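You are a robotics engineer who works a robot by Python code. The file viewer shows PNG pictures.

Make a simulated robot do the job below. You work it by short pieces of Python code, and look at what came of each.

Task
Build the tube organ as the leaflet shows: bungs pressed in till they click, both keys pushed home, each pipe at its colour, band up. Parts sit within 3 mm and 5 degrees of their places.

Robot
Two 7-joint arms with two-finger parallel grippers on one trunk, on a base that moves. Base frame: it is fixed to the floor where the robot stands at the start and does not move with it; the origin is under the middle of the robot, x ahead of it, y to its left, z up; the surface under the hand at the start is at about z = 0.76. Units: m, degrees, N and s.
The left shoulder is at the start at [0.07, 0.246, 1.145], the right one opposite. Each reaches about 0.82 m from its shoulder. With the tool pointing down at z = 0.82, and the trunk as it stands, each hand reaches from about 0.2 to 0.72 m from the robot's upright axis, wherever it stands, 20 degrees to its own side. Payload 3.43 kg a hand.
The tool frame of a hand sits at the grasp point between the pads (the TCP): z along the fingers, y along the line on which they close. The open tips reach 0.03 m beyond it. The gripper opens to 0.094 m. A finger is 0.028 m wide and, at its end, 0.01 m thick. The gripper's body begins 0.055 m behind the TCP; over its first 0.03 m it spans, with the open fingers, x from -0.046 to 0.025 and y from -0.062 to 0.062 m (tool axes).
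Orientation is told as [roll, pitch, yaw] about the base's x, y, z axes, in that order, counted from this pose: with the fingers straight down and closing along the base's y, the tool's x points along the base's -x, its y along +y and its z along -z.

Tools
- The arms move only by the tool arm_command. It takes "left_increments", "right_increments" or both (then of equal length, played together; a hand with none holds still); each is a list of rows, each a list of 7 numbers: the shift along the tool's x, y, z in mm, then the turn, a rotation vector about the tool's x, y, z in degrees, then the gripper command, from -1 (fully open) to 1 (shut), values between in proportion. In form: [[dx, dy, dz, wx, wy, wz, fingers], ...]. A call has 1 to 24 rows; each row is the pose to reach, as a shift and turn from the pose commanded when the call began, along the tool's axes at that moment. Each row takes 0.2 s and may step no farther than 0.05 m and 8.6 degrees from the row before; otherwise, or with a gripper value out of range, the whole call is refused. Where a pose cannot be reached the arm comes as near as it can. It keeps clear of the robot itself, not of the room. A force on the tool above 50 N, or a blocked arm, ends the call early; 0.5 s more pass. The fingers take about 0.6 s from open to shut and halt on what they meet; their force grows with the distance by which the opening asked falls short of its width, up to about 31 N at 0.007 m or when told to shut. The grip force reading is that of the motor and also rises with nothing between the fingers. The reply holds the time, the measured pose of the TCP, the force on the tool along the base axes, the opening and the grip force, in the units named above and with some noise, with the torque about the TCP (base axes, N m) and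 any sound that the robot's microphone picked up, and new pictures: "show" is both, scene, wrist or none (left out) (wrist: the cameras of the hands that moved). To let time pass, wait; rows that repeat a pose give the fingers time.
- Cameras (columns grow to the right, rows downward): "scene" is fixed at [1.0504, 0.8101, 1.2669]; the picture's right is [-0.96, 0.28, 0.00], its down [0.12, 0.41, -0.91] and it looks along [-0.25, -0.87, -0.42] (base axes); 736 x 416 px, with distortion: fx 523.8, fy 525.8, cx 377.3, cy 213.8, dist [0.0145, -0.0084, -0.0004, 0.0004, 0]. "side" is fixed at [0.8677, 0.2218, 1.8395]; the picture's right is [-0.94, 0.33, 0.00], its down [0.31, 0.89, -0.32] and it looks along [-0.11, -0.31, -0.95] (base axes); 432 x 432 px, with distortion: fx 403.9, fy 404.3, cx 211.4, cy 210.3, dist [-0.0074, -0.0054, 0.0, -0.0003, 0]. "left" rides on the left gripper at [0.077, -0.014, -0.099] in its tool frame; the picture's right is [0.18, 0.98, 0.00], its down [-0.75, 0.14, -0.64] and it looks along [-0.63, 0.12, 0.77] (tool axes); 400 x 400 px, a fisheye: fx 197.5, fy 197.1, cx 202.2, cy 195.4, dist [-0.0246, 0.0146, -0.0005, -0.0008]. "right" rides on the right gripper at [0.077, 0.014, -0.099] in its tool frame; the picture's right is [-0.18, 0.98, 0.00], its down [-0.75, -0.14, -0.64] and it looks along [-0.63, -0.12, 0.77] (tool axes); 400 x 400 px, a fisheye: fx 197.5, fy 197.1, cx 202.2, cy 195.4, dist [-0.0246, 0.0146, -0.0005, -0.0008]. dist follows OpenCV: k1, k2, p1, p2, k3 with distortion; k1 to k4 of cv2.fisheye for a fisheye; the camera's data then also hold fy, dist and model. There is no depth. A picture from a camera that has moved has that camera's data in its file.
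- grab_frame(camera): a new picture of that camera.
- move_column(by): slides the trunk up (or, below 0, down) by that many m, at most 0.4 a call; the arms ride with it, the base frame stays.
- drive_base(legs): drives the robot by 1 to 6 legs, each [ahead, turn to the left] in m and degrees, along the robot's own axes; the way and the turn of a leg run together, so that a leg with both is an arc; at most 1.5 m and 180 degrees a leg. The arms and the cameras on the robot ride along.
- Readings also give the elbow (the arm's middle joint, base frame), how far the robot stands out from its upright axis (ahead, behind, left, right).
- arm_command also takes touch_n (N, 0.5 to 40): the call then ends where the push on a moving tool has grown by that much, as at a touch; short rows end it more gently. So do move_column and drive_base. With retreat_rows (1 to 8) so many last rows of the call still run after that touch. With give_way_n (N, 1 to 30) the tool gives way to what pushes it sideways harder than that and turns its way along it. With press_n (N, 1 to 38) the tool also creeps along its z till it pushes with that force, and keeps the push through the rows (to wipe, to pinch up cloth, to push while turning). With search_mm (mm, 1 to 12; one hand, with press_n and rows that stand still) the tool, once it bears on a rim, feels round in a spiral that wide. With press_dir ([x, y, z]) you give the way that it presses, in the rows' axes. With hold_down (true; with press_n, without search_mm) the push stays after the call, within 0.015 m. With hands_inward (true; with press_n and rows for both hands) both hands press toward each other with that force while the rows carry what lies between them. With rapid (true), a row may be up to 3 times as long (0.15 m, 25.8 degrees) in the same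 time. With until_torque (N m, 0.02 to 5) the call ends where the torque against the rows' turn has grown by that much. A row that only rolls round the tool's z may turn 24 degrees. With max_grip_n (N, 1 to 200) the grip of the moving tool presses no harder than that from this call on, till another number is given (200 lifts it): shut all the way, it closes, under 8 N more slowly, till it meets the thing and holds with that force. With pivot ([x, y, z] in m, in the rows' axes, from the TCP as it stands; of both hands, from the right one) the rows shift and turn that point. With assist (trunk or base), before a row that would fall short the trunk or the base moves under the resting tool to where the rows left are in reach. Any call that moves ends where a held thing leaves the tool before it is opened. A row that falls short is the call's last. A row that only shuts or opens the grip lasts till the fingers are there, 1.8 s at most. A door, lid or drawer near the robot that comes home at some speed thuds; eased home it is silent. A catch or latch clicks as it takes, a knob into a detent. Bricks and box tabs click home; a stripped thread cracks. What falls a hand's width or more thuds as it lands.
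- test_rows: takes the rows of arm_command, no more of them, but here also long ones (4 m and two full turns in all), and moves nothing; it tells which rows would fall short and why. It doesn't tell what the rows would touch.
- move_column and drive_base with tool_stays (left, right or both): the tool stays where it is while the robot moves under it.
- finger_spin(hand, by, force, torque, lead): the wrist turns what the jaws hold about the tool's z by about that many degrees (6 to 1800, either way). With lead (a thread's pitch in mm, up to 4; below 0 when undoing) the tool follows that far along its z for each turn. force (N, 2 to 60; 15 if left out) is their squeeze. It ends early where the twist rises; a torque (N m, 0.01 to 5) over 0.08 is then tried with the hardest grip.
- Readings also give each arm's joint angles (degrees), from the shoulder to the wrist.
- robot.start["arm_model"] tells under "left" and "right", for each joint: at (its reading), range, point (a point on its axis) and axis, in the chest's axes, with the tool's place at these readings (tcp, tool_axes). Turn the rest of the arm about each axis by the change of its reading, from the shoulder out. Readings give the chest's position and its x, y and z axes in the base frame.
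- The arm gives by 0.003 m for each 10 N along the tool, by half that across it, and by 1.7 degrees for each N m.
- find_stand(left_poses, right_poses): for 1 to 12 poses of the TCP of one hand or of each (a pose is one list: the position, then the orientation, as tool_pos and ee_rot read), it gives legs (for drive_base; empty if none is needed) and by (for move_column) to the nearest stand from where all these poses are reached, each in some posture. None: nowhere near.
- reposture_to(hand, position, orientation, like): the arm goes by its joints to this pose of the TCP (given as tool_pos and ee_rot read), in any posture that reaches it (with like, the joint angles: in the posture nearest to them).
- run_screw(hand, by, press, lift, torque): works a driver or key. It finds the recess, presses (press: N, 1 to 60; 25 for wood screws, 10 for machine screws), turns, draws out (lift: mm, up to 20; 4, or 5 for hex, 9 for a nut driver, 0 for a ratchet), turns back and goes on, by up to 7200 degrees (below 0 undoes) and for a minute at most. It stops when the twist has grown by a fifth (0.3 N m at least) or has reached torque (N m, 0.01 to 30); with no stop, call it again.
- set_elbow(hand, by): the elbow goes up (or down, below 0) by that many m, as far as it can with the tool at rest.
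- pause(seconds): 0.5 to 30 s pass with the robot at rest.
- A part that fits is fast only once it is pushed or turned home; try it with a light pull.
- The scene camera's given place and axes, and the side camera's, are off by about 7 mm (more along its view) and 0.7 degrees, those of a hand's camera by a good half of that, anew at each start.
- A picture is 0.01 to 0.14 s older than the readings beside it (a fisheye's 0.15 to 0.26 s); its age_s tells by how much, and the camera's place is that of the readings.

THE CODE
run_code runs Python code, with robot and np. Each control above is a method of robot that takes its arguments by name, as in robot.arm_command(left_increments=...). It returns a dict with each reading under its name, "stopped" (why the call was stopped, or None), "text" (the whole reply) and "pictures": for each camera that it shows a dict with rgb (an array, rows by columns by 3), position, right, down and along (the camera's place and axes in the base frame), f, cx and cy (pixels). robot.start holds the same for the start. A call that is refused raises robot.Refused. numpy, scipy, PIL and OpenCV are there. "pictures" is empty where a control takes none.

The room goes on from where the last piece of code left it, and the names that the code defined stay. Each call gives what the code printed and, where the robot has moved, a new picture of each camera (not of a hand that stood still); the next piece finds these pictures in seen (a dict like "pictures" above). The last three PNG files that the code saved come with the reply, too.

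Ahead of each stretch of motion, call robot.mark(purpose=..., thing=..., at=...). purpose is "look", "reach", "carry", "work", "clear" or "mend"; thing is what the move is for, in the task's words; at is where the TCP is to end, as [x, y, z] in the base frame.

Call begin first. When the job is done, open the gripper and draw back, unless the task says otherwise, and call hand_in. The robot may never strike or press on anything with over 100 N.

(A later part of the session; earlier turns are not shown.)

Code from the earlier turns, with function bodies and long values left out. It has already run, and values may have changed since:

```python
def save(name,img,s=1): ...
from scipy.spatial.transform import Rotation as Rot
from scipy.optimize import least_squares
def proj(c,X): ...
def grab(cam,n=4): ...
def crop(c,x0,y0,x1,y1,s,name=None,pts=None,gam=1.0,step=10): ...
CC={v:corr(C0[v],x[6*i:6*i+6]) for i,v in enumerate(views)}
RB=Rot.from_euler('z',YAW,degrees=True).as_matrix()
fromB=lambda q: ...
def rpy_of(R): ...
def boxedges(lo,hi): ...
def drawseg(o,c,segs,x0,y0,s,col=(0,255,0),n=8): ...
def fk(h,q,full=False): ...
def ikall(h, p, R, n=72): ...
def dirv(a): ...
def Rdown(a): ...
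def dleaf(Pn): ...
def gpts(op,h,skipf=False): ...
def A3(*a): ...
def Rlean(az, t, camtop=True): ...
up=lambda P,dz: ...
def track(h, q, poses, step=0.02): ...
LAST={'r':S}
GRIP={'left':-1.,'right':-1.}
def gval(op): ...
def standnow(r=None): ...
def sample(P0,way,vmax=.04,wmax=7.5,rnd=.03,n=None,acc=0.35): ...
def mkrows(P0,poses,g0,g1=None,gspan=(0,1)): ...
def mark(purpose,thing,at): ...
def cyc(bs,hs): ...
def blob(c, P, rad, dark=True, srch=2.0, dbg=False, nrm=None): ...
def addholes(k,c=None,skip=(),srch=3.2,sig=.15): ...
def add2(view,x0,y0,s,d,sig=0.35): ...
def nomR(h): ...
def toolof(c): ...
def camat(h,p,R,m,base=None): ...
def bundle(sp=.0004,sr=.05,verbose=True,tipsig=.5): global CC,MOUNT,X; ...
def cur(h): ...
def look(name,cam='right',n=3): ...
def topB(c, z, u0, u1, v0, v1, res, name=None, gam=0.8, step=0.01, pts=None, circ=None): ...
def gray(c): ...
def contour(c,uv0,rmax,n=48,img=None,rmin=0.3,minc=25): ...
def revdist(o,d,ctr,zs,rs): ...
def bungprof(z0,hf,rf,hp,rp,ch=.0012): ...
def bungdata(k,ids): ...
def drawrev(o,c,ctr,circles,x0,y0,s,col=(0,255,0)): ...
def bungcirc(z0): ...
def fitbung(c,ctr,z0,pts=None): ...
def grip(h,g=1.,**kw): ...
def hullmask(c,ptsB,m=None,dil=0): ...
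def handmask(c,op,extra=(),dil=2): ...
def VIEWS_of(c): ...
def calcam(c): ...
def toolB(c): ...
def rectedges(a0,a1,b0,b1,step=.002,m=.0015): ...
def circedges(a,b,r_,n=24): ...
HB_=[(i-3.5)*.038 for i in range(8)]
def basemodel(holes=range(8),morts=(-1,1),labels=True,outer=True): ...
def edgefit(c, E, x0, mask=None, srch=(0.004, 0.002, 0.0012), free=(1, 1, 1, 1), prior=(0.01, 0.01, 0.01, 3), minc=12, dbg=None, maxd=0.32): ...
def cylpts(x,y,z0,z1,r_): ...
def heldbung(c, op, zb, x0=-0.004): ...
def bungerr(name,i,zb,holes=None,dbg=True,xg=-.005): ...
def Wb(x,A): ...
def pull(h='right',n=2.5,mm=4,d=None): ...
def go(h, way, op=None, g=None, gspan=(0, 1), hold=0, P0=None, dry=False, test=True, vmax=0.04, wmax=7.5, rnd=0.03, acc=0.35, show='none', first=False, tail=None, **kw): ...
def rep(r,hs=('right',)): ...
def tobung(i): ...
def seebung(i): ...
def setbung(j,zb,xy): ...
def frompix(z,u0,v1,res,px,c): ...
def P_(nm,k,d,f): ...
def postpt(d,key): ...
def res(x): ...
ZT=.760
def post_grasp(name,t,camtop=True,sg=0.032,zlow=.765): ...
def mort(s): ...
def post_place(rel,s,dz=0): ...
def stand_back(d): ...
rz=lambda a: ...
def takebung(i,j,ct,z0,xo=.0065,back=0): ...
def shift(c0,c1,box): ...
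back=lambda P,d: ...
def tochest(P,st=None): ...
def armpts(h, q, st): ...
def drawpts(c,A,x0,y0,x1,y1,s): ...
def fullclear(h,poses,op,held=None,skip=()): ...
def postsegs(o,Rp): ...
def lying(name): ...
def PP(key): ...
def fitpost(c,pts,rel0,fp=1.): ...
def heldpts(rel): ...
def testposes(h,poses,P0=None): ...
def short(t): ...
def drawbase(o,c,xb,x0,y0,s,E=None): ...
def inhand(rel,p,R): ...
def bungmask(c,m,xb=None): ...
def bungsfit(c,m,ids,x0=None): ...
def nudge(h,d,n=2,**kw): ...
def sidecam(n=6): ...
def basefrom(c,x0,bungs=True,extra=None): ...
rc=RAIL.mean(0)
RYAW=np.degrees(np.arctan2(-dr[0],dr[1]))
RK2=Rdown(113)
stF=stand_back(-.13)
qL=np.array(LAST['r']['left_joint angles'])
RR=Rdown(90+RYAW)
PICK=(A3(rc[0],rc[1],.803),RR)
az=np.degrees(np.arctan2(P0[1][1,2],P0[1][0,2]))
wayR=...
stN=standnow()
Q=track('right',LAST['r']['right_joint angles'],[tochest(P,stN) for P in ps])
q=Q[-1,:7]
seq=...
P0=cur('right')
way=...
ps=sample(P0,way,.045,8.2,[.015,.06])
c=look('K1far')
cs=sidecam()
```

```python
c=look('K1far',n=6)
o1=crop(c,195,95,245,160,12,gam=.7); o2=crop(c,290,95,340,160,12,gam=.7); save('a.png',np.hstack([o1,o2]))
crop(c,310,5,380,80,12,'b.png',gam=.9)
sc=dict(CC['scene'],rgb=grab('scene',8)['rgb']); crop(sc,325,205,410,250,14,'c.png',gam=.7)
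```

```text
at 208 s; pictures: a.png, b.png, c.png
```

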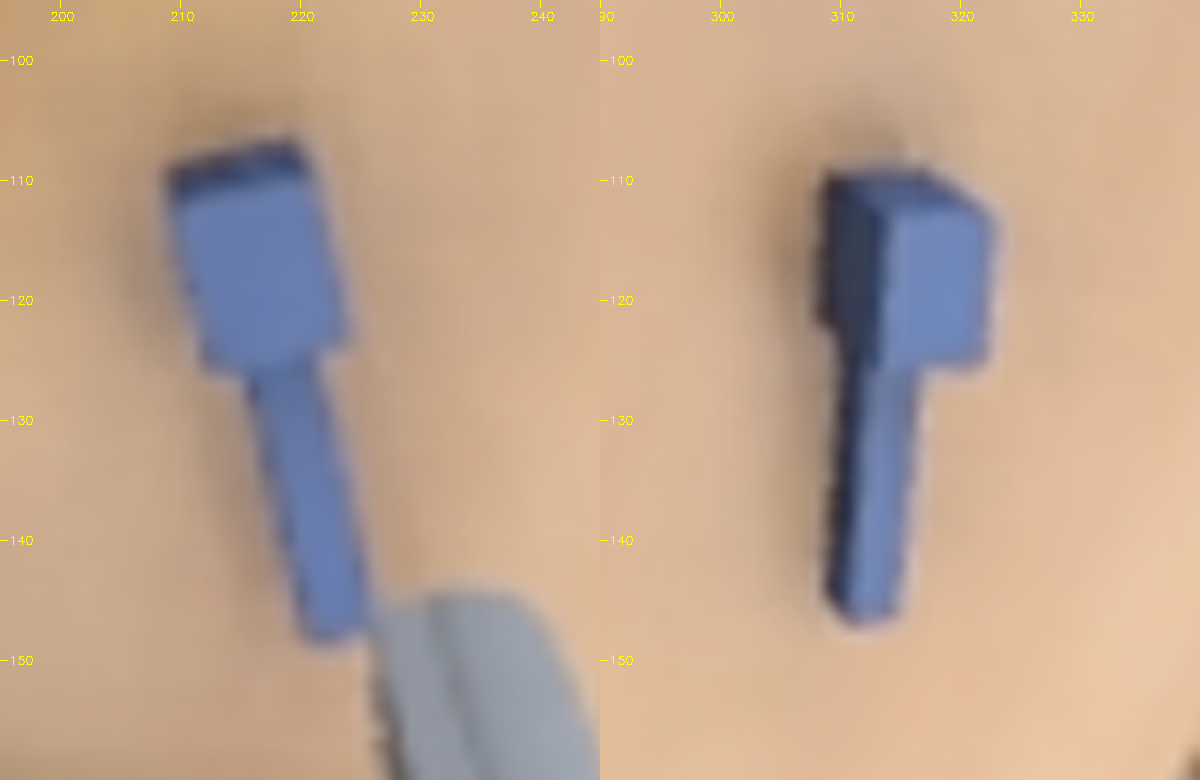

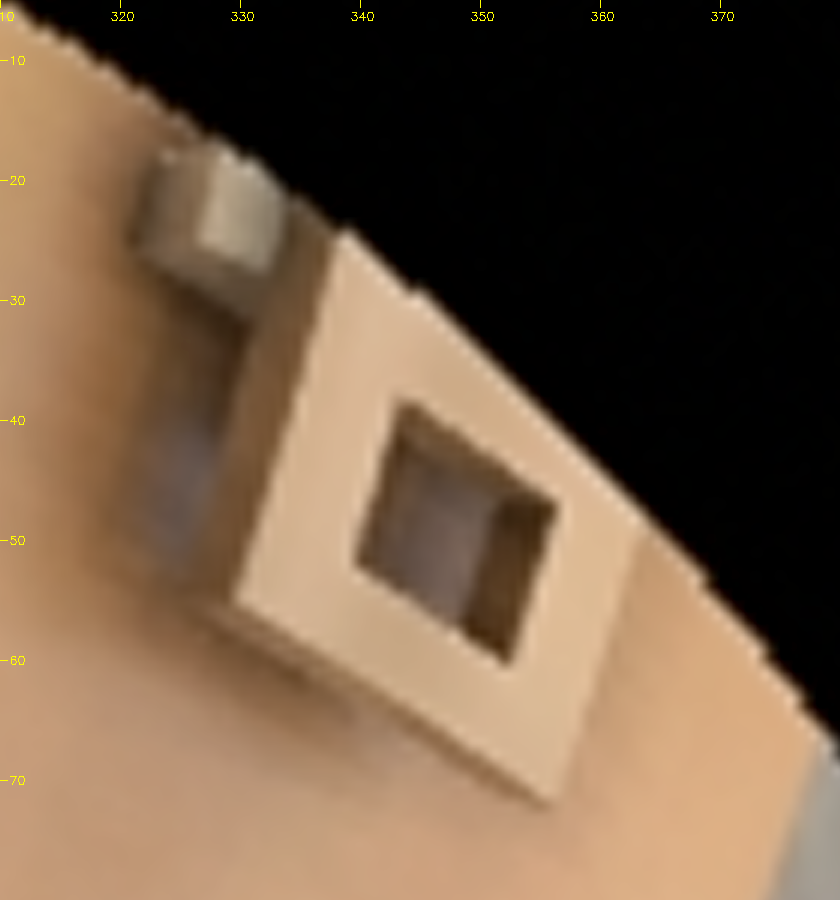

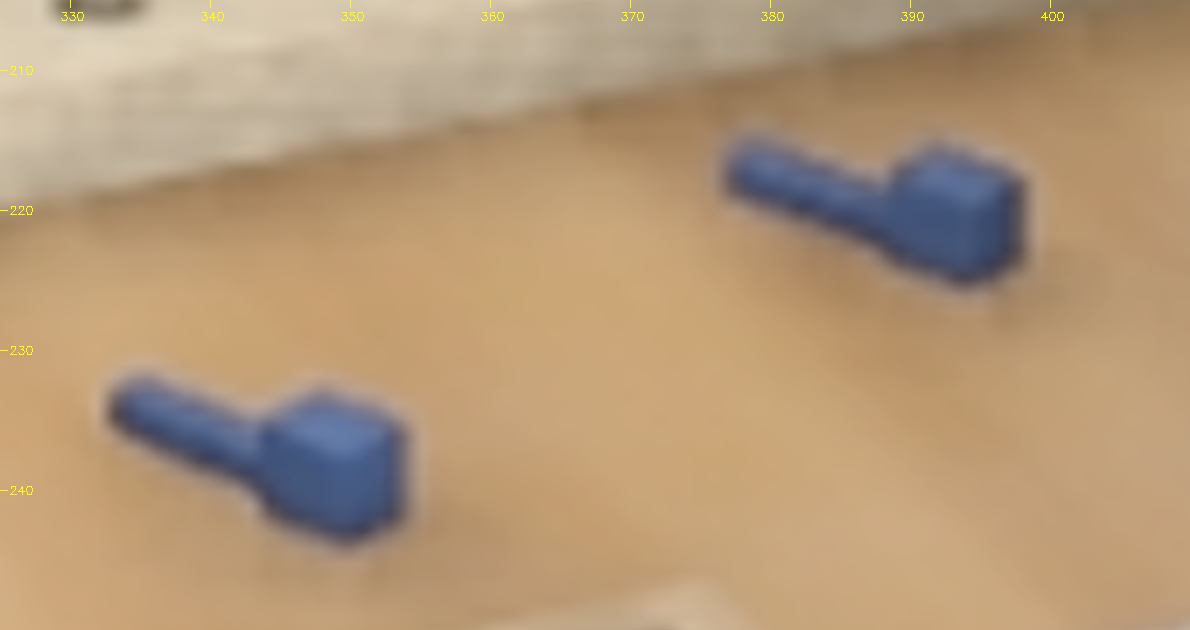

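```python
def boxc(lo,hi): return np.array([[x,y,z] for x in (lo[0],hi[0]) for y in (lo[1],hi[1]) for z in (lo[2],hi[2])])
def keyparts(s):
    # origin: middle of the lower edge of the head's front face; x along the shaft
    Lh,Wh,Hh,Ls,Ws,Hs,z0=s[:7]
    return [boxc((-Lh,-Wh/2,0),(0,Wh/2,Hh)),boxc((-.001,-Ws/2,z0),(Ls,Ws/2,z0+Hs))]
from scipy.spatial import ConvexHull
def sdpoly(uv,G):
    h=ConvexHull(uv); return (G@h.equations[:,:2].T+h.equations[:,2]).max(-1)
def softsil(c,parts,G,sig=.55,occ=()):
    d=np.min([sdpoly(proj(c,fromB(P)),G) for P in parts],0)
    return 1/(1+np.exp(np.clip(d/sig*1.7,-30,30)))
def blueimg(c):
    a=c['rgb'].astype(float); return (a[...,2]-a[...,0])/(a[...,2]+a[...,0]+20)
def patch(c,parts,mar=5,mask=None):
    uv=proj(c,fromB(np.vstack(parts))); x0,y0=np.floor(uv.min(0)-mar).astype(int); x1,y1=np.ceil(uv.max(0)+mar).astype(int)
    yy,xx=np.mgrid[y0:y1,x0:x1]; a=c['rgb'][y0:y1,x0:x1].astype(float)
    v=a[...,0]-.55*a[...,2]   # wood high, every face of the key low
    bg=np.percentile(v,70); fg=np.percentile(v,4)
    t=np.clip((bg*.85-v)/(bg*.85-fg-6),0,1)
    ok=np.ones(t.shape,bool) if mask is None else mask[y0:y1,x0:x1]==0
    return np.stack([xx,yy],-1)[ok].astype(float),t[ok],t
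def place(parts,o,R): return [P@R.T+o for P in parts]
def Rz(a): return Rot.from_euler('z',a,degrees=True).as_matrix()
KS=np.array([.016,.013,.016,.030,.007,.007,.0])
K0={'K1':np.array([.6895,-.283,-64.]),'K2':np.array([.808,-.248,-67.])}
cs=sidecam(8); hm=handmask(c,.0357,dil=1)
V=[]
for k in K0:
    for nm,cc,mk in (('hand',c,hm),('scene',sc,None),('side',cs,None)):
        if k=='K1' and nm=='side': continue
        V.append((k,nm,cc,patch(cc,place(keyparts(KS),A3(*K0[k][:2],ZT),Rz(K0[k][2])),7,mk)))
def resk(x):
    s=x[:7]; out=[]
    for i,(k,nm,cc,(G,t,_)) in enumerate(V):
        ang=x[7+(k=='K2')]; o=A3(x[9+2*i],x[10+2*i],ZT)
        out.append((softsil(cc,place(keyparts(s),o,Rz(ang)),G)-t)*(1 if nm=='hand' else .7))
    return np.concatenate(out)
x0=np.r_[KS,-64,-67,np.concatenate([K0[v[0]][:2] for v in V])]
sol=least_squares(resk,x0,x_scale=np.r_[[.001]*7,1,1,[.001]*(2*len(V))],loss='soft_l1',f_scale=.2)
print((sol.x[:7]*1000).round(1),sol.x[7:9].round(1)); 
for i,v in enumerate(V): print(v[0],v[1],(sol.x[9+2*i:11+2*i]*1000).round(1))
ims=[]
for i,(k,nm,cc,_) in enumerate(V):
    o=A3(sol.x[9+2*i],sol.x[10+2*i],ZT); Rk=Rz(sol.x[7+(k=='K2')]); ctr=proj(cc,fromB(o+Rk@[.007,0,.006])); x0_,y0_=ctr-[14,25] if nm=='hand' else ctr-[14,25]
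    im=crop(cc,x0_,y0_,x0_+28,y0_+50,10,gam=.7)[:499,:279]
    for P in keyparts(sol.x[:7]): drawseg(im,cc,[(fromB(o+Rk@a),fromB(o+Rk@b)) for a,b in boxedges(P.min(0),P.max(0))],x0_,y0_,10,n=2) if im.flags['C_CONTIGUOUS'] else None
    im=np.ascontiguousarray(im)
    for P in keyparts(sol.x[:7]): drawseg(im,cc,[(fromB(o+Rk@a),fromB(o+Rk@b)) for a,b in boxedges(P.min(0),P.max(0))],x0_,y0_,10,n=2)
    ims.append(im)
save('a.png',np.hstack(ims))
```

```text
[17.2 13.8 14.5 32.7  8.   5.8  0.6] [-63.9 -67.5]
K1 hand [ 691.4 -282.5]
K1 scene [ 692.9 -278.6]
K2 hand [ 808.6 -246.8]
K2 scene [ 811.  -243.4]
K2 side [ 808.8 -247.2]
at 208 s; pictures: a.png
```

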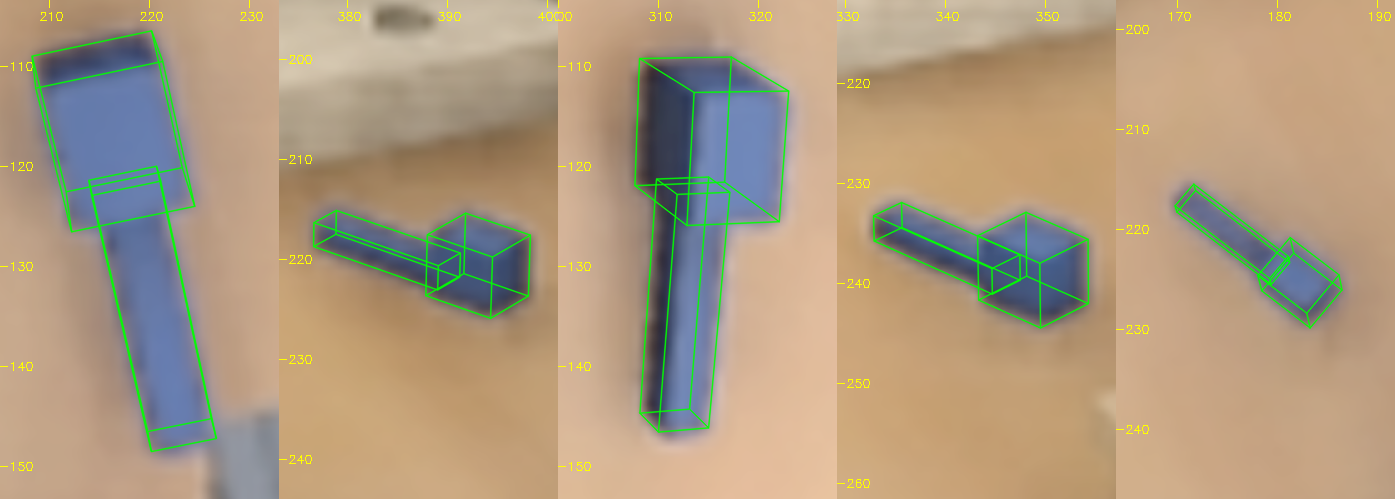

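```python
KS=np.array([.0165,.013,.014,.032,.007,.0065,.0])
stN=standnow(); HP=A3(.66,.045,1.11)
s=ikall('left',*tochest((HP,RR),stN),n=72); s=s[(s[:,5]<0)&(s[:,0]>0)]; qh=s[np.argmin(abs(s[:,13]-33)),:7]; print(qh.round())
mark('reach','rail',HP)
r=robot.reposture_to(hand='left',position=[float(a) for a in fromB(HP)],orientation=[float(a) for a in rpy_of(RB@RR)],like=[float(a) for a in qh]); rep(r,('left','right'))
print(cur('left')[0], r['stands out'], r['robot x, y, heading'])
```

```text
[138.  21.  30.  88. -17. -77. -34.]
t 210.7 stopped - {} chest z 1.2285
   left uvz [ 659.8   45.2 1109.1] F [-0.1  0.3 -0.2] T [-0.01  0.01  0.01] op 0.0937 gf 0.1 q [139, 20, 29, 87, -15, -77, -35] sw 34
   right uvz [ 674.2 -290.1  886.2] F [-0.1  0.5 -0.1] T [-0.02 -0.02  0.01] op 0.0357 gf 0.0 q [89, 20, 63, 65, 80, 77, -96] sw 68
[0.658 0.046 1.11 ] [0.649, 0.272, 0.408, 0.401] [0.1111, -0.0942, 5.6]
at 211 s; pictures: scene, left, side
```

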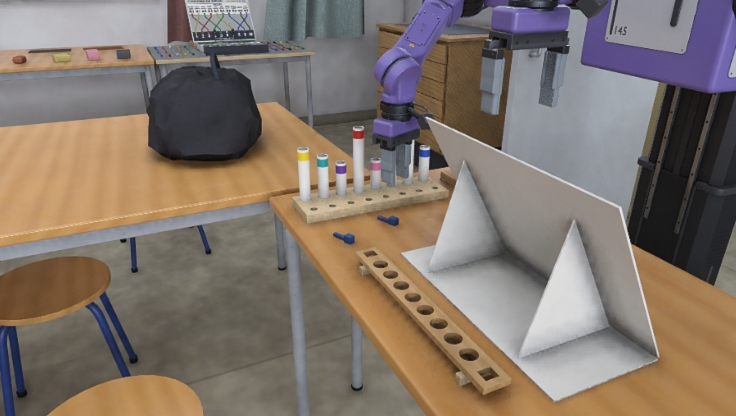

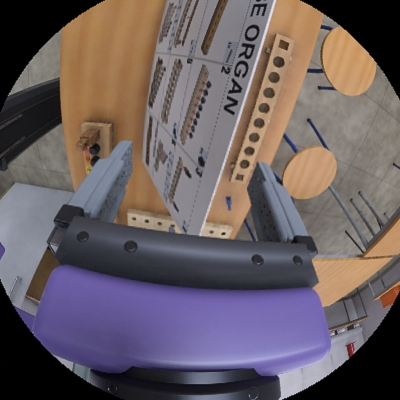

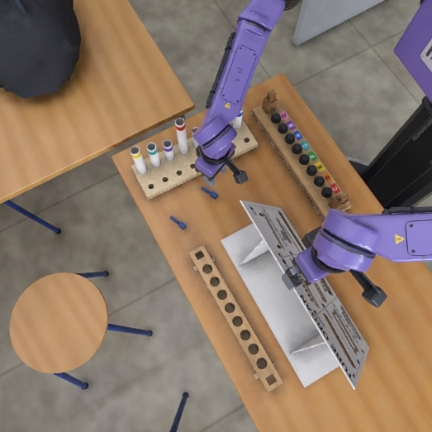

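```python
cL0=look('railN','left')
mark('reach','rail',(0.79,0.036,1.11))
r=robot.drive_base(legs=[[0.13,0]]); rep(r,('left','right')); print(standnow()[0], r['robot x, y, heading'])
robot.pause(seconds=.5) if False else None
cL=look('railF','left',5); cR=look('K2far','right',5)
save('a.png',np.hstack([cL['rgb'],cR['rgb']]),2)
```

```text
t 212.4 stopped - {} chest z 1.2274
   left uvz [ 789.8   36.9 1108. ] F [-0.2 -0.1 -0.4] T [0.   0.02 0.01] op 0.0937 gf 0.0 q [139, 20, 29, 88, -15, -77, -35] sw 34
   right uvz [ 805.9 -298.1  885.8] F [-0.1 -0.3 -0.9] T [-0.   -0.03  0.01] op 0.0357 gf 0.1 q [89, 20, 63, 65, 80, 77, -96] sw 68
[ 0.224 -0.122  1.227] [0.238, -0.0904, 5.3]
at 212 s; pictures: scene, right, left, side, a.png
```

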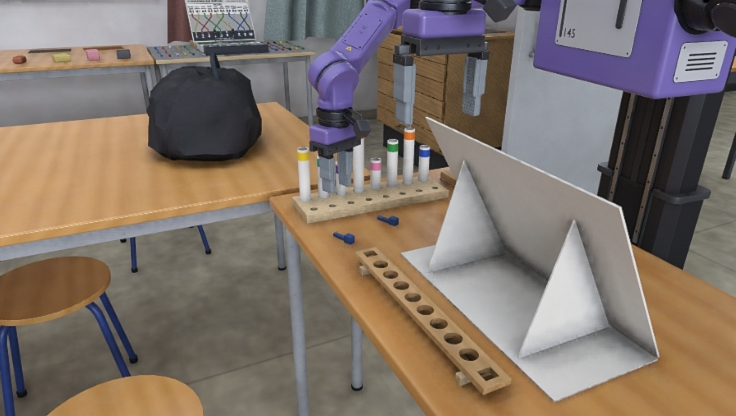

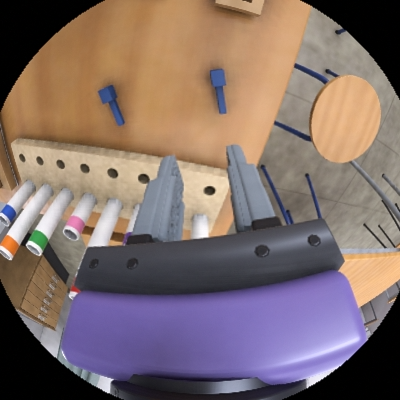

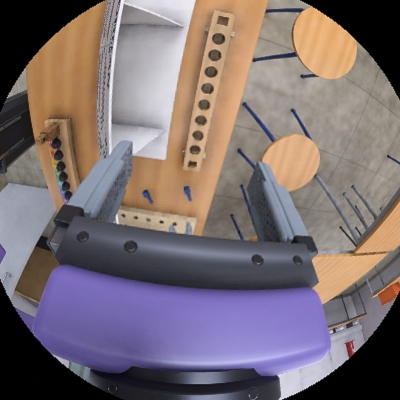

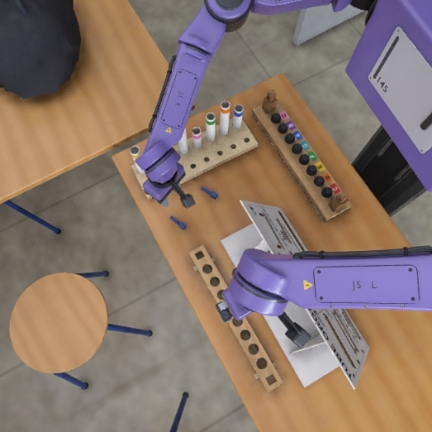

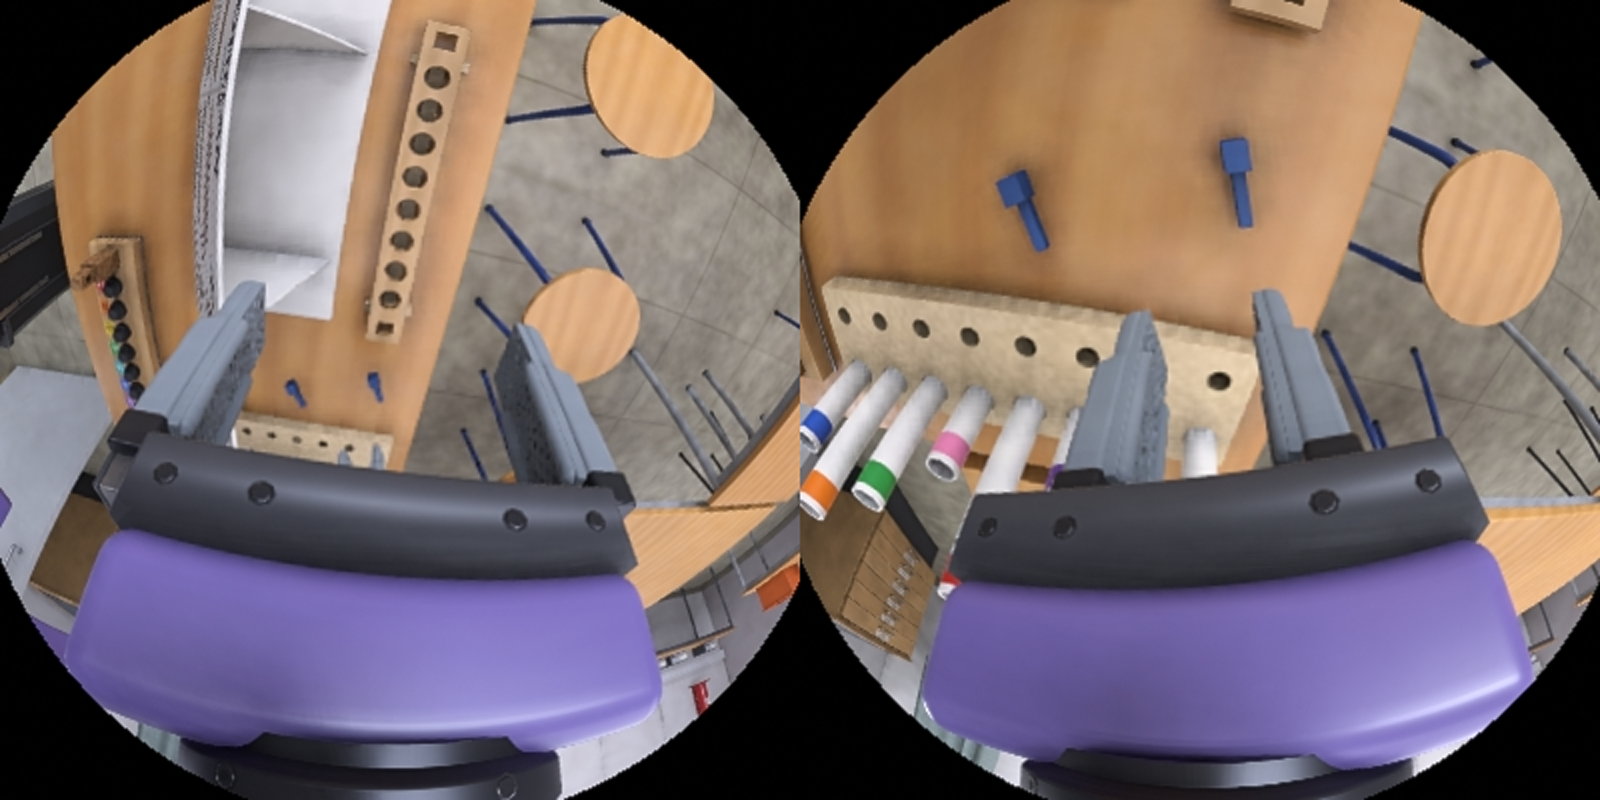

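```python
RM=dict(r=.013,mu=.0105,mv=.0102,w=.0215,L=.1965,mp=.175)
def railmodel(holes=range(8),morts=(-1,1),outer=True,m=None):
    m=m or RM; E=[]
    for i in holes: E+=circedges(0,HB_[i],m['r'],32)
    for s in morts: E+=rectedges(-m['mu'],m['mu'],s*m['mp']-m['mv'],s*m['mp']+m['mv'],.002)
    if outer: E+=rectedges(-m['w'],m['w'],-m['L'],m['L'],.005)
    return np.array(E)
x0=np.array([rc[0],rc[1],.782,RYAW])
for nm,cc in (('F',cL),('N',cL0),('side',cs)):
    for free in ((1,1,0,1),(1,1,1,1)):
        x,q,_=edgefit(cc,railmodel(outer=False),x0,None,srch=(.006,.004,.003),free=free,prior=(.02,.02,.02,5),maxd=2,minc=8); print(nm,(x*[1000,1000,1000,1]).round(2),q)
xr,q,_=edgefit(cL,railmodel(outer=False),x0,None,srch=(.006,.004,.003),free=(1,1,0,1),prior=(.02,.02,.02,5),maxd=2,minc=8)
o=topB(cL,.782,.76,.85,-.19,.25,.0004,step=.02,pts=Wb(xr,railmodel()[:,:2])); save('a.png',np.ascontiguousarray(np.rot90(o)),1.4)
o=topB(CC['K1far'],.782,.77,.84,-.175,-.11,.0001,name='b.png')
def keyfit(cc,k0,mask=None,s=None,z=None,dbg=None):
    s=KS if s is None else s; z=ZT if z is None else z
    x=np.array(k0,float)
    for it in range(2):
        G,t,_=patch(cc,place(keyparts(s),A3(x[0],x[1],z),Rz(x[2])),7,mask)
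        f=lambda y:softsil(cc,place(keyparts(s),A3(y[0],y[1],z),Rz(y[2])),G,sig=1.2 if it==0 else .55)-t
        x=least_squares(f,x,x_scale=[.001,.001,1],loss='soft_l1',f_scale=.2).x
    if dbg:
        o=A3(x[0],x[1],z); uv=proj(cc,fromB(np.vstack(place(keyparts(s),o,Rz(x[2]))))); a=uv.min(0)-10; b=uv.max(0)+10; sc_=700/(b-a).max()
        im=crop(cc,a[0],a[1],b[0],b[1],sc_,gam=.7)
        for P in keyparts(s): drawseg(im,cc,[(fromB(o+Rz(x[2])@p),fromB(o+Rz(x[2])@q)) for p,q in boxedges(P.min(0),P.max(0))],a[0],a[1],sc_,n=4)
        save(dbg,im)
    return x
print('K2',keyfit(cR,[.8086,-.2468,-67.5],dbg='c.png'),'K1',keyfit(cR,[.6914,-.2825,-63.9]))
```

```text
F [803.11  34.11 782.     0.4 ] (312, 0.22)
F [803.3   33.72 778.52   0.41] (321, 0.16)
N [804.32  27.89 782.    -0.25] (331, 0.14)
N [804.06  28.01 782.75  -0.24] (330, 0.13)
side [804.69  32.96 782.     0.46] (331, 0.13)
side [804.54  32.93 780.26   0.46] (332, 0.12)
K2 [  0.809  -0.248 -68.017] K1 [  0.692  -0.282 -64.237]
at 212 s; pictures: a.png, b.png, c.png
```

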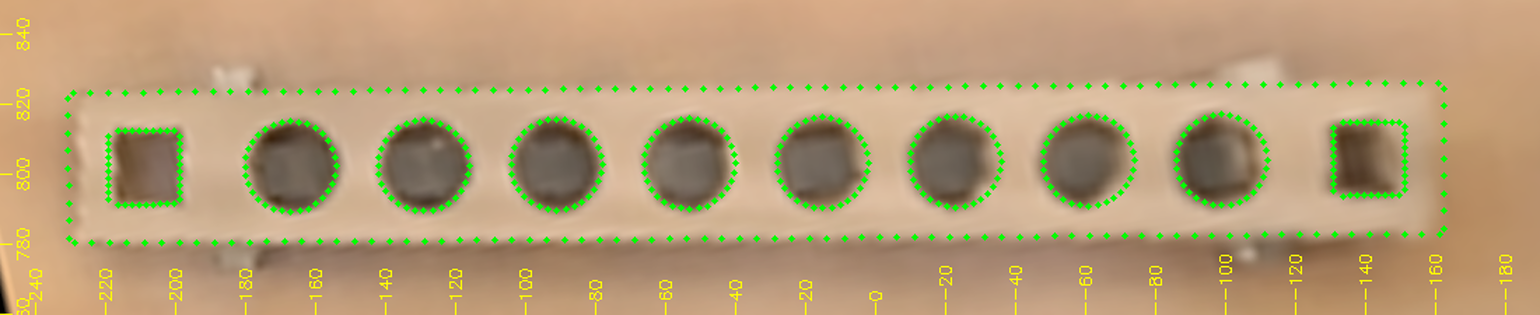

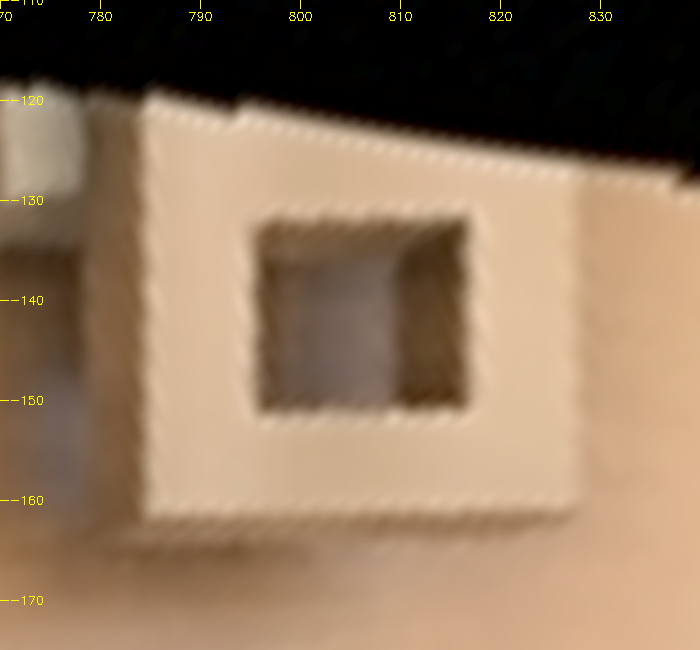

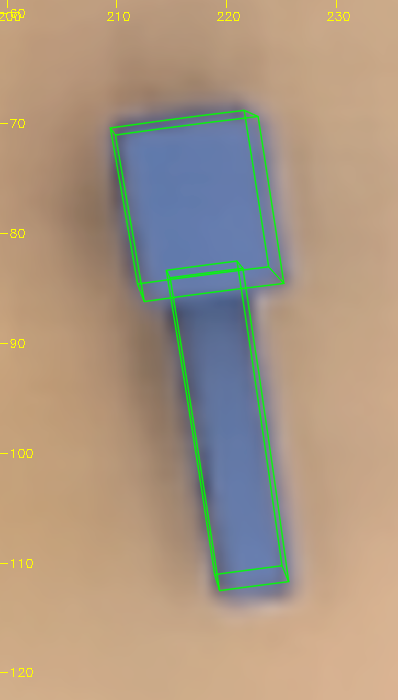

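```python
def go2(ways,ops={},hold=0,dry=False,vmax=.04,wmax=7.5,rnd=.03,acc=.35,gspan=(0,1),first=(),tail=None,**kw):
    P0={h:cur(h) for h in ways}; n=max(len(sample(P0[h],w,vmax,wmax,rnd,acc=acc)) for h,w in ways.items()); kws={}; g1={}; PS={}
    for h,w in ways.items():
        ps=sample(P0[h],w,vmax,wmax,rnd,n=n,acc=acc); PS[h]=ps; g1[h]=gval(ops[h]) if h in ops else GRIP[h]
        g0=g1[h] if h in first else GRIP[h]
        rows=([[0,0,0,0,0,0,g0]] if first else [])+mkrows(P0[h],ps,g0,g1[h],gspan); rows+=[rows[-1]]*hold
        if tail: 
            g1[h]=tail.get(h,g1[h]); rows.append(rows[-1][:6]+[g1[h]])
        kws[h+'_increments']=rows
    t=robot.test_rows(**kws)['text']
    if dry: print(len(rows),'rows',t); return PS
    if 'every row' not in t: raise ValueError(t)
    r=robot.arm_command(show='none',**kws,**kw); GRIP.update(g1); rep(r,tuple(ways))
    for h,w in ways.items():
        p,R=cur(h); print('      ',h,'cam-pose',(p*1000).round(1),'off aim',((p-w[-1][0])*1000).round(1),Rot.from_matrix(R@w[-1][1].T).as_rotvec(degrees=True).round(2))
    return r
def keygrasp(k,dz=0): return (A3(k[0],k[1],ZT+.0342+dz)-dirv(k[2])*.0155,Rdown(k[2]+180))
k2=np.array([.8088,-.2476,-67.8]); RR=Rdown(90.4)
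wL=[(A3(.807,.034,1.03),RR),(A3(.804,.0335,.828),RR)]; wR=[keygrasp(k2,.07),keygrasp(k2,.022)]
PS=go2({'left':wL,'right':wR},dry=True)
fullclear('left',PS['left'],.094); fullclear('right',PS['right'],.036)
```

```text
9 rows every row is in reach
{'arm': {}, 'hand': {'table': (38, 8)}} end q [102.  12.  25.  71. -32. -47. -43.] sw [33. 32. 30.] err 0.0
{'arm': {}, 'hand': {'table': (26, 8)}} end q [ 80.   8.  63.  52.  79.  73. -92.] sw [68. 68. 69.] err 0.0
at 212 s; pictures: scene, side
```

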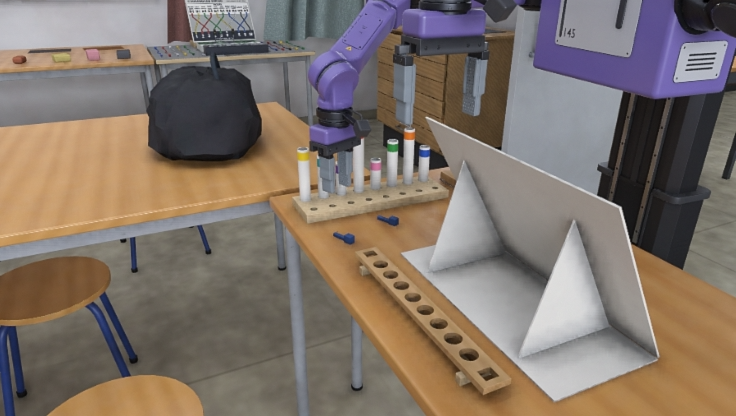

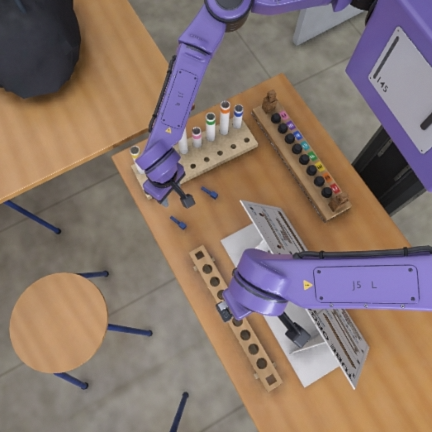

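```python
mark('reach','rail',wL[-1][0])
r=go2({'left':wL,'right':wR},ops={'left':.062,'right':.028},hold=2,vmax=.035)
cL=look('railH','left',5); cR=look('K2H','right',5)
save('a.png',np.hstack([cL['rgb'],cR['rgb']]),2)
```

```text
t 215.2 stopped - {'left_mean force': [0.1, 0.5, -0.3], 'right_mean force': [-0.4, 0.0, -0.2]} chest z 1.2266
   left uvz [802.3  31.9 826.9] F [-0.   0.4  0.6] T [ 0.   -0.04  0.  ] op 0.0621 gf 0.1 q [101, 11, 25, 70, -31, -47, -44] sw 29
   right uvz [ 802.6 -234.1  818.5] F [-0.8  0.6  0.5] T [0.01 0.02 0.02] op 0.0279 gf 0.1 q [80, 7, 63, 51, 79, 73, -93] sw 69
       left cam-pose [801.8  32.9 825.9] off aim [-2.2 -0.6 -2.1] [ 0.07  0.02 -0.06]
       right cam-pose [ 803.3 -234.   817.2] off aim [ 0.3 -0.8  1. ] [-0.13  0.08  0.07]
at 215 s; pictures: scene, right, left, side, a.png
```

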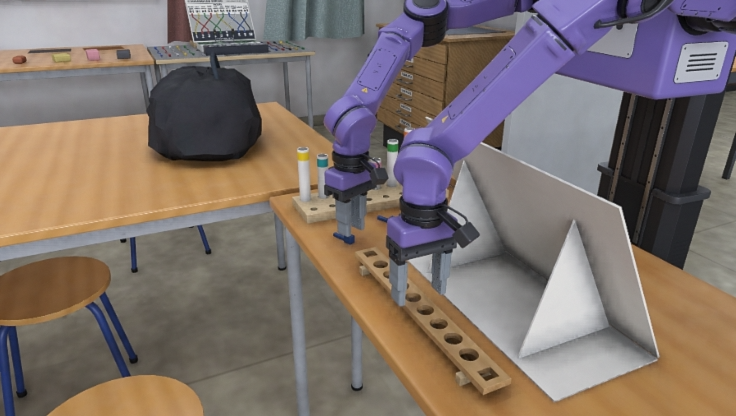

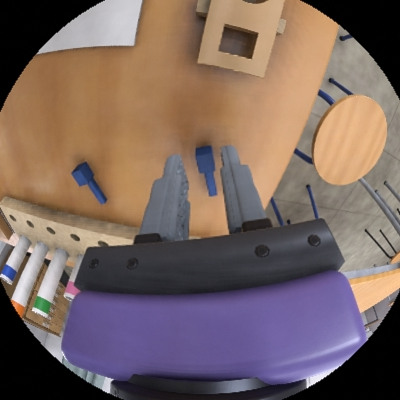

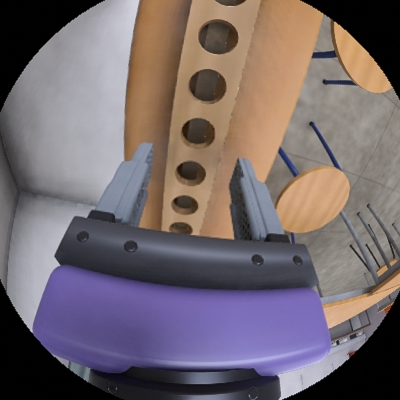

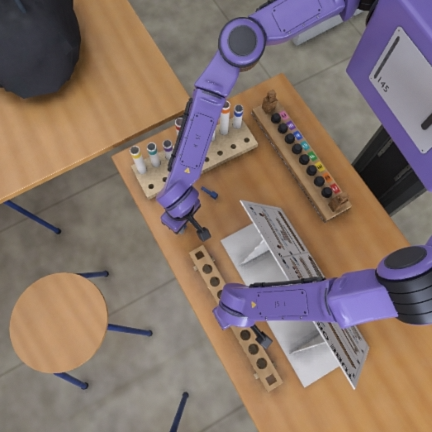

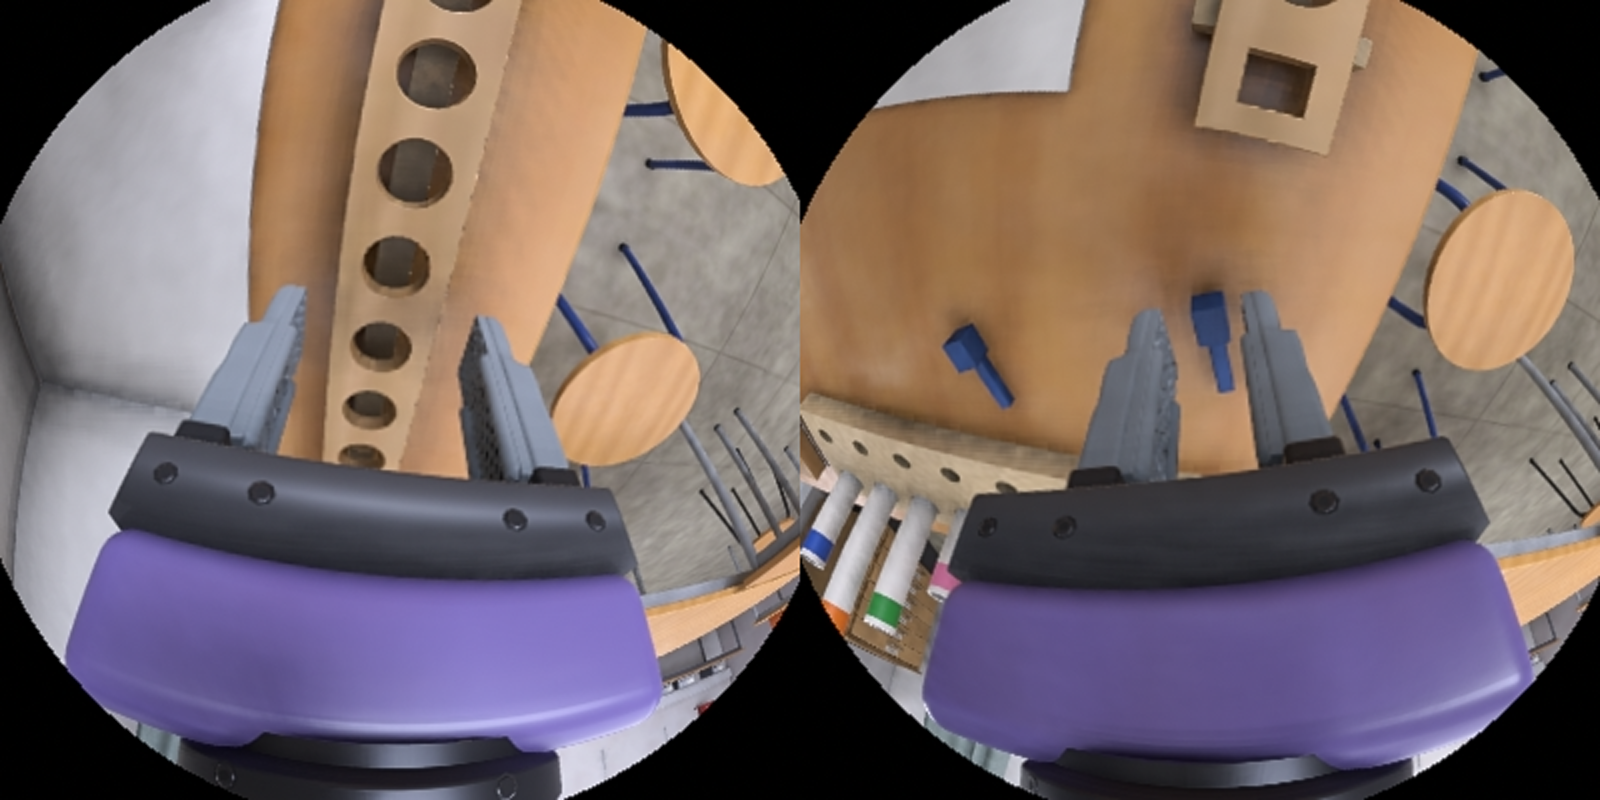

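```python
mL=handmask(cL,.062)
for free in ((1,1,0,1),(1,1,1,1)):
    xr,q,_=edgefit(cL,railmodel(),np.array([.804,.0335,.782,.4]),mL,srch=(.004,.002,.0015),free=free,prior=(.02,.02,.02,5),minc=8,dbg=('a.png',130,0,280,240,4)); print((xr*[1000,1000,1000,1]).round(2),q)
print('tool L',toolB(cL)[0]*1000, Rot.from_matrix(toolB(cL)[1]@Rdown(90).T).as_rotvec(degrees=True))
mR=handmask(cR,.028,dil=1)
k2=keyfit(cR,[.8088,-.2476,-67.8],mR,dbg='b.png'); print(k2*[1000,1000,1], keyfit(cR,[.692,-.282,-64.2])*[1000,1000,1]); print('tool R',toolB(cR)[0]*1000)
topB(cR,.782,.77,.84,-.175,-.105,.0001,name='c.png');
```

```text
[801.74  33.83 782.     0.33] (255, 0.3)
[801.76  33.63 781.45   0.34] (254, 0.24)
tool L [801.751  32.943 825.894] [0.075 0.023 0.34 ]
[ 809.004 -246.807  -67.375] [ 691.971 -281.942  -63.661]
tool R [ 803.254 -234.046  817.154]
at 215 s; pictures: a.png, b.png, c.png
```

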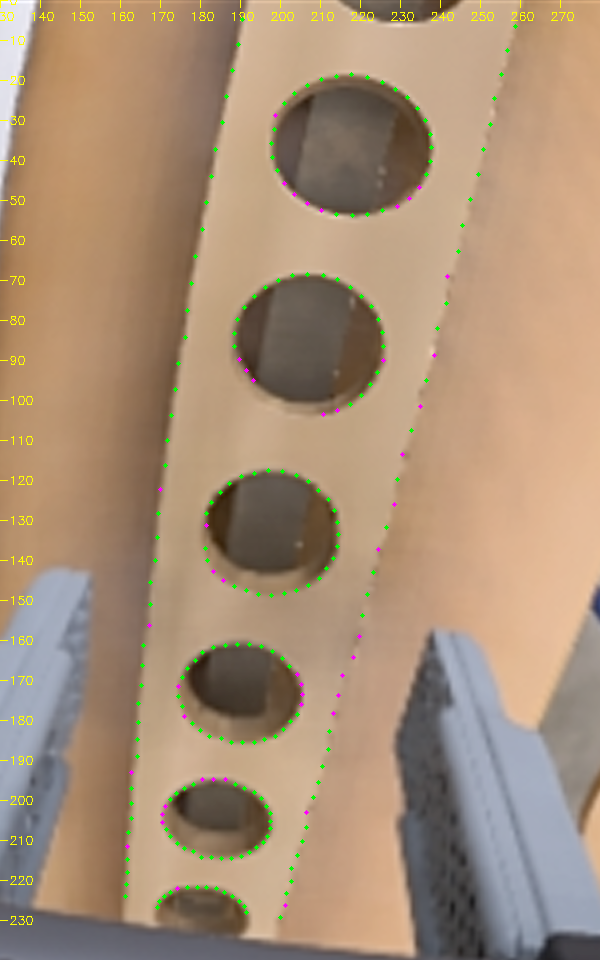

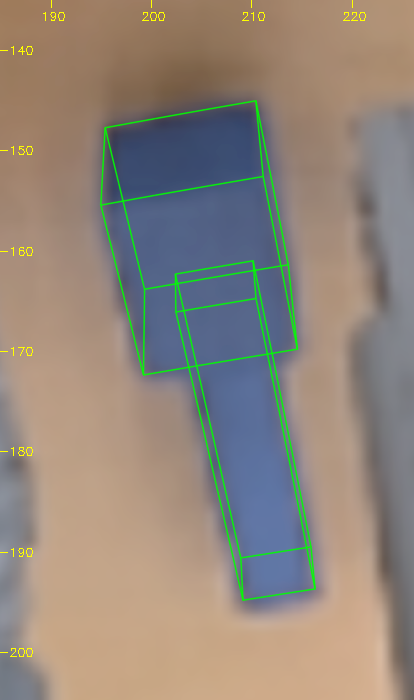

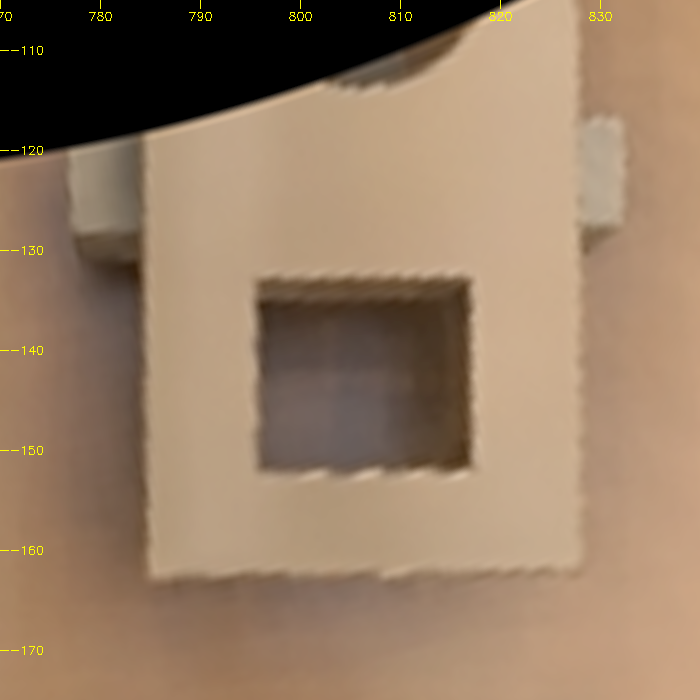

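```python
def drawfingers(im,c,op,x0,y0,s):
    p,R=toolB(c); w=op/2
    for sg in (1,-1):
        pts=[(-.014,sg*w,-.04),(-.014,sg*w,.032),(.014,sg*w,.032),(.014,sg*w,-.04)]
        drawseg(im,c,[(fromB(p+R@np.array(a)),fromB(p+R@np.array(b))) for a,b in zip(pts,pts[1:])],x0,y0,s)
im=crop(cL,90,130,290,250,6,gam=.8); drawfingers(im,cL,.0621,90,130,6); save('a.png',im)
im=crop(cR,130,130,280,250,7,gam=.8); drawfingers(im,cR,.0279,130,130,7); save('b.png',im)
print(MOUNT)
```

```text
{'left': array([ 0.   ,  0.007,  0.002, -0.004, -0.003,  0.   ]), 'right': array([-0.002, -0.001,  0.004, -0.008,  0.001,  0.006])}
at 215 s; pictures: a.png, b.png
```

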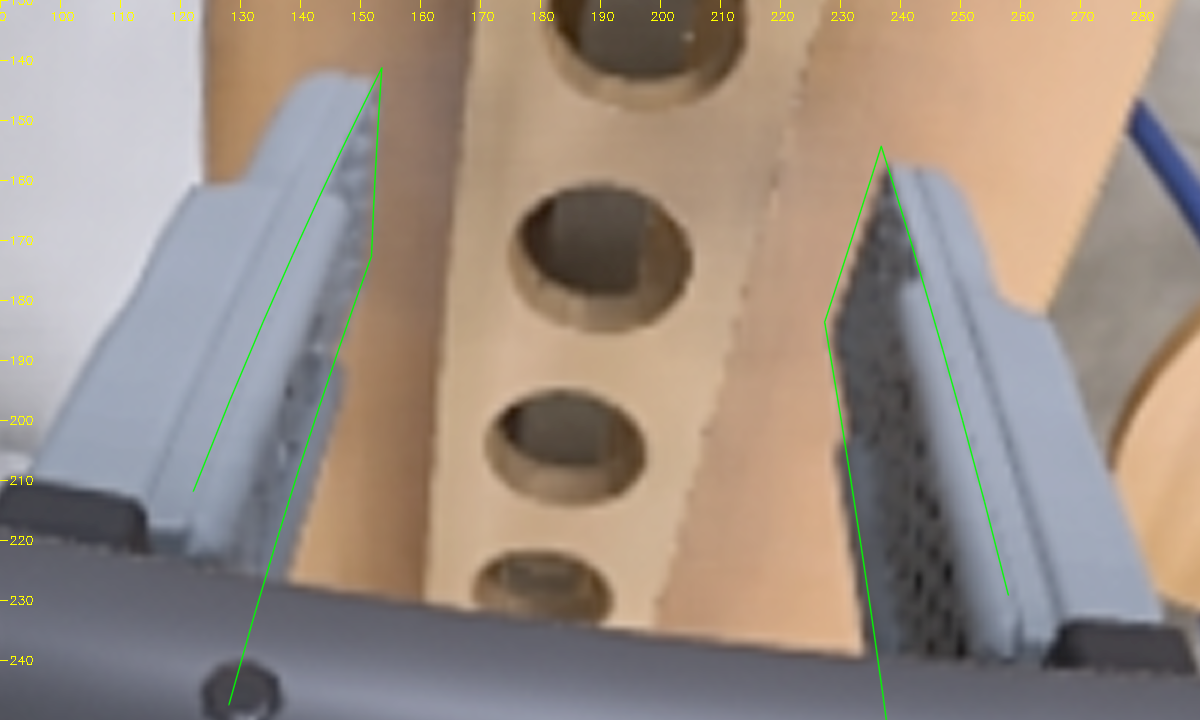

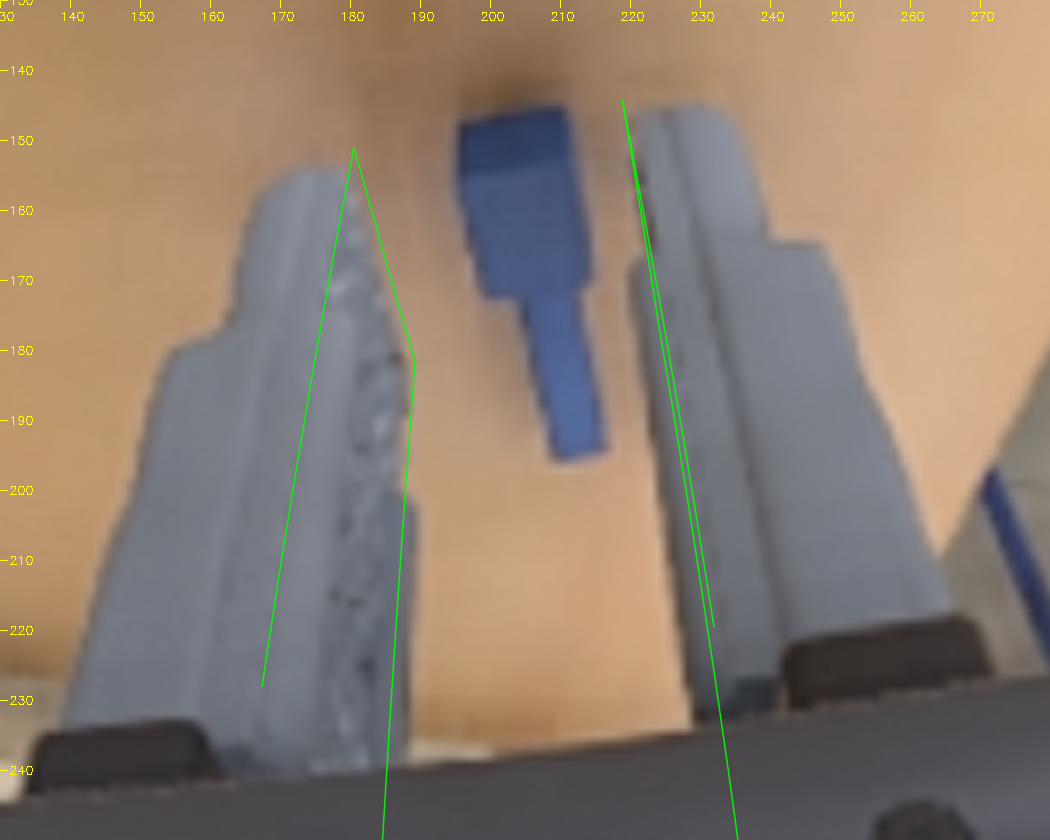

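```python
PL=(A3(.80175,.0336,.7975),Rdown(90.34)); PRk=keygrasp(k2)
mark('reach','rail',PL[0])
r=go2({'left':[PL],'right':[PRk]},vmax=.012,tail={'left':1.,'right':1.})
r=robot.pause(seconds=.5); rep(r,('left','right'))
cL=look('railC','left',5); cR=look('K2C','right',5)
save('a.png',np.hstack([cL['rgb'],cR['rgb']]),2)
```

```text
t 217.3 stopped - {} chest z 1.2266
   left uvz [805.4  32.4 801.7] F [ 0.2 -0.   1. ] T [-0.01  0.   -0.01] op 0.0435 gf 30.7 q [97, 10, 25, 66, -31, -46, -46] sw 29
   right uvz [ 801.  -230.4  794.5] F [-0.3 -0.5  0.6] T [-0.    0.03  0.01] op 0.013 gf 31.2 q [76, 5, 63, 46, 79, 71, -94] sw 70
       left cam-pose [804.3  33.  801.7] off aim [ 2.5 -0.6  4.2] [-0.05  0.   -0.01]
       right cam-pose [ 800.6 -231.1  793.4] off aim [-2.4  1.4 -0.8] [ 0.04 -0.47  0.12]
t 217.8 stopped - {'left_mean force': [-0.1, 0.1, 0.7], 'right_mean force': [0.3, -0.4, -0.3]} chest z 1.2266
   left uvz [805.4  32.4 801.7] F [-0.7  0.2  1.2] T [0.   0.   0.01] op 0.0435 gf 31.7 q [97, 10, 25, 66, -30, -46, -46] sw 29
   right uvz [ 801.  -230.5  794.5] F [-0.3 -0.8  0.5] T [ 0.01 -0.02 -0.03] op 0.013 gf 30.7 q [76, 5, 63, 46, 79, 71, -94] sw 70
at 218 s; pictures: scene, right, left, side, a.png
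```

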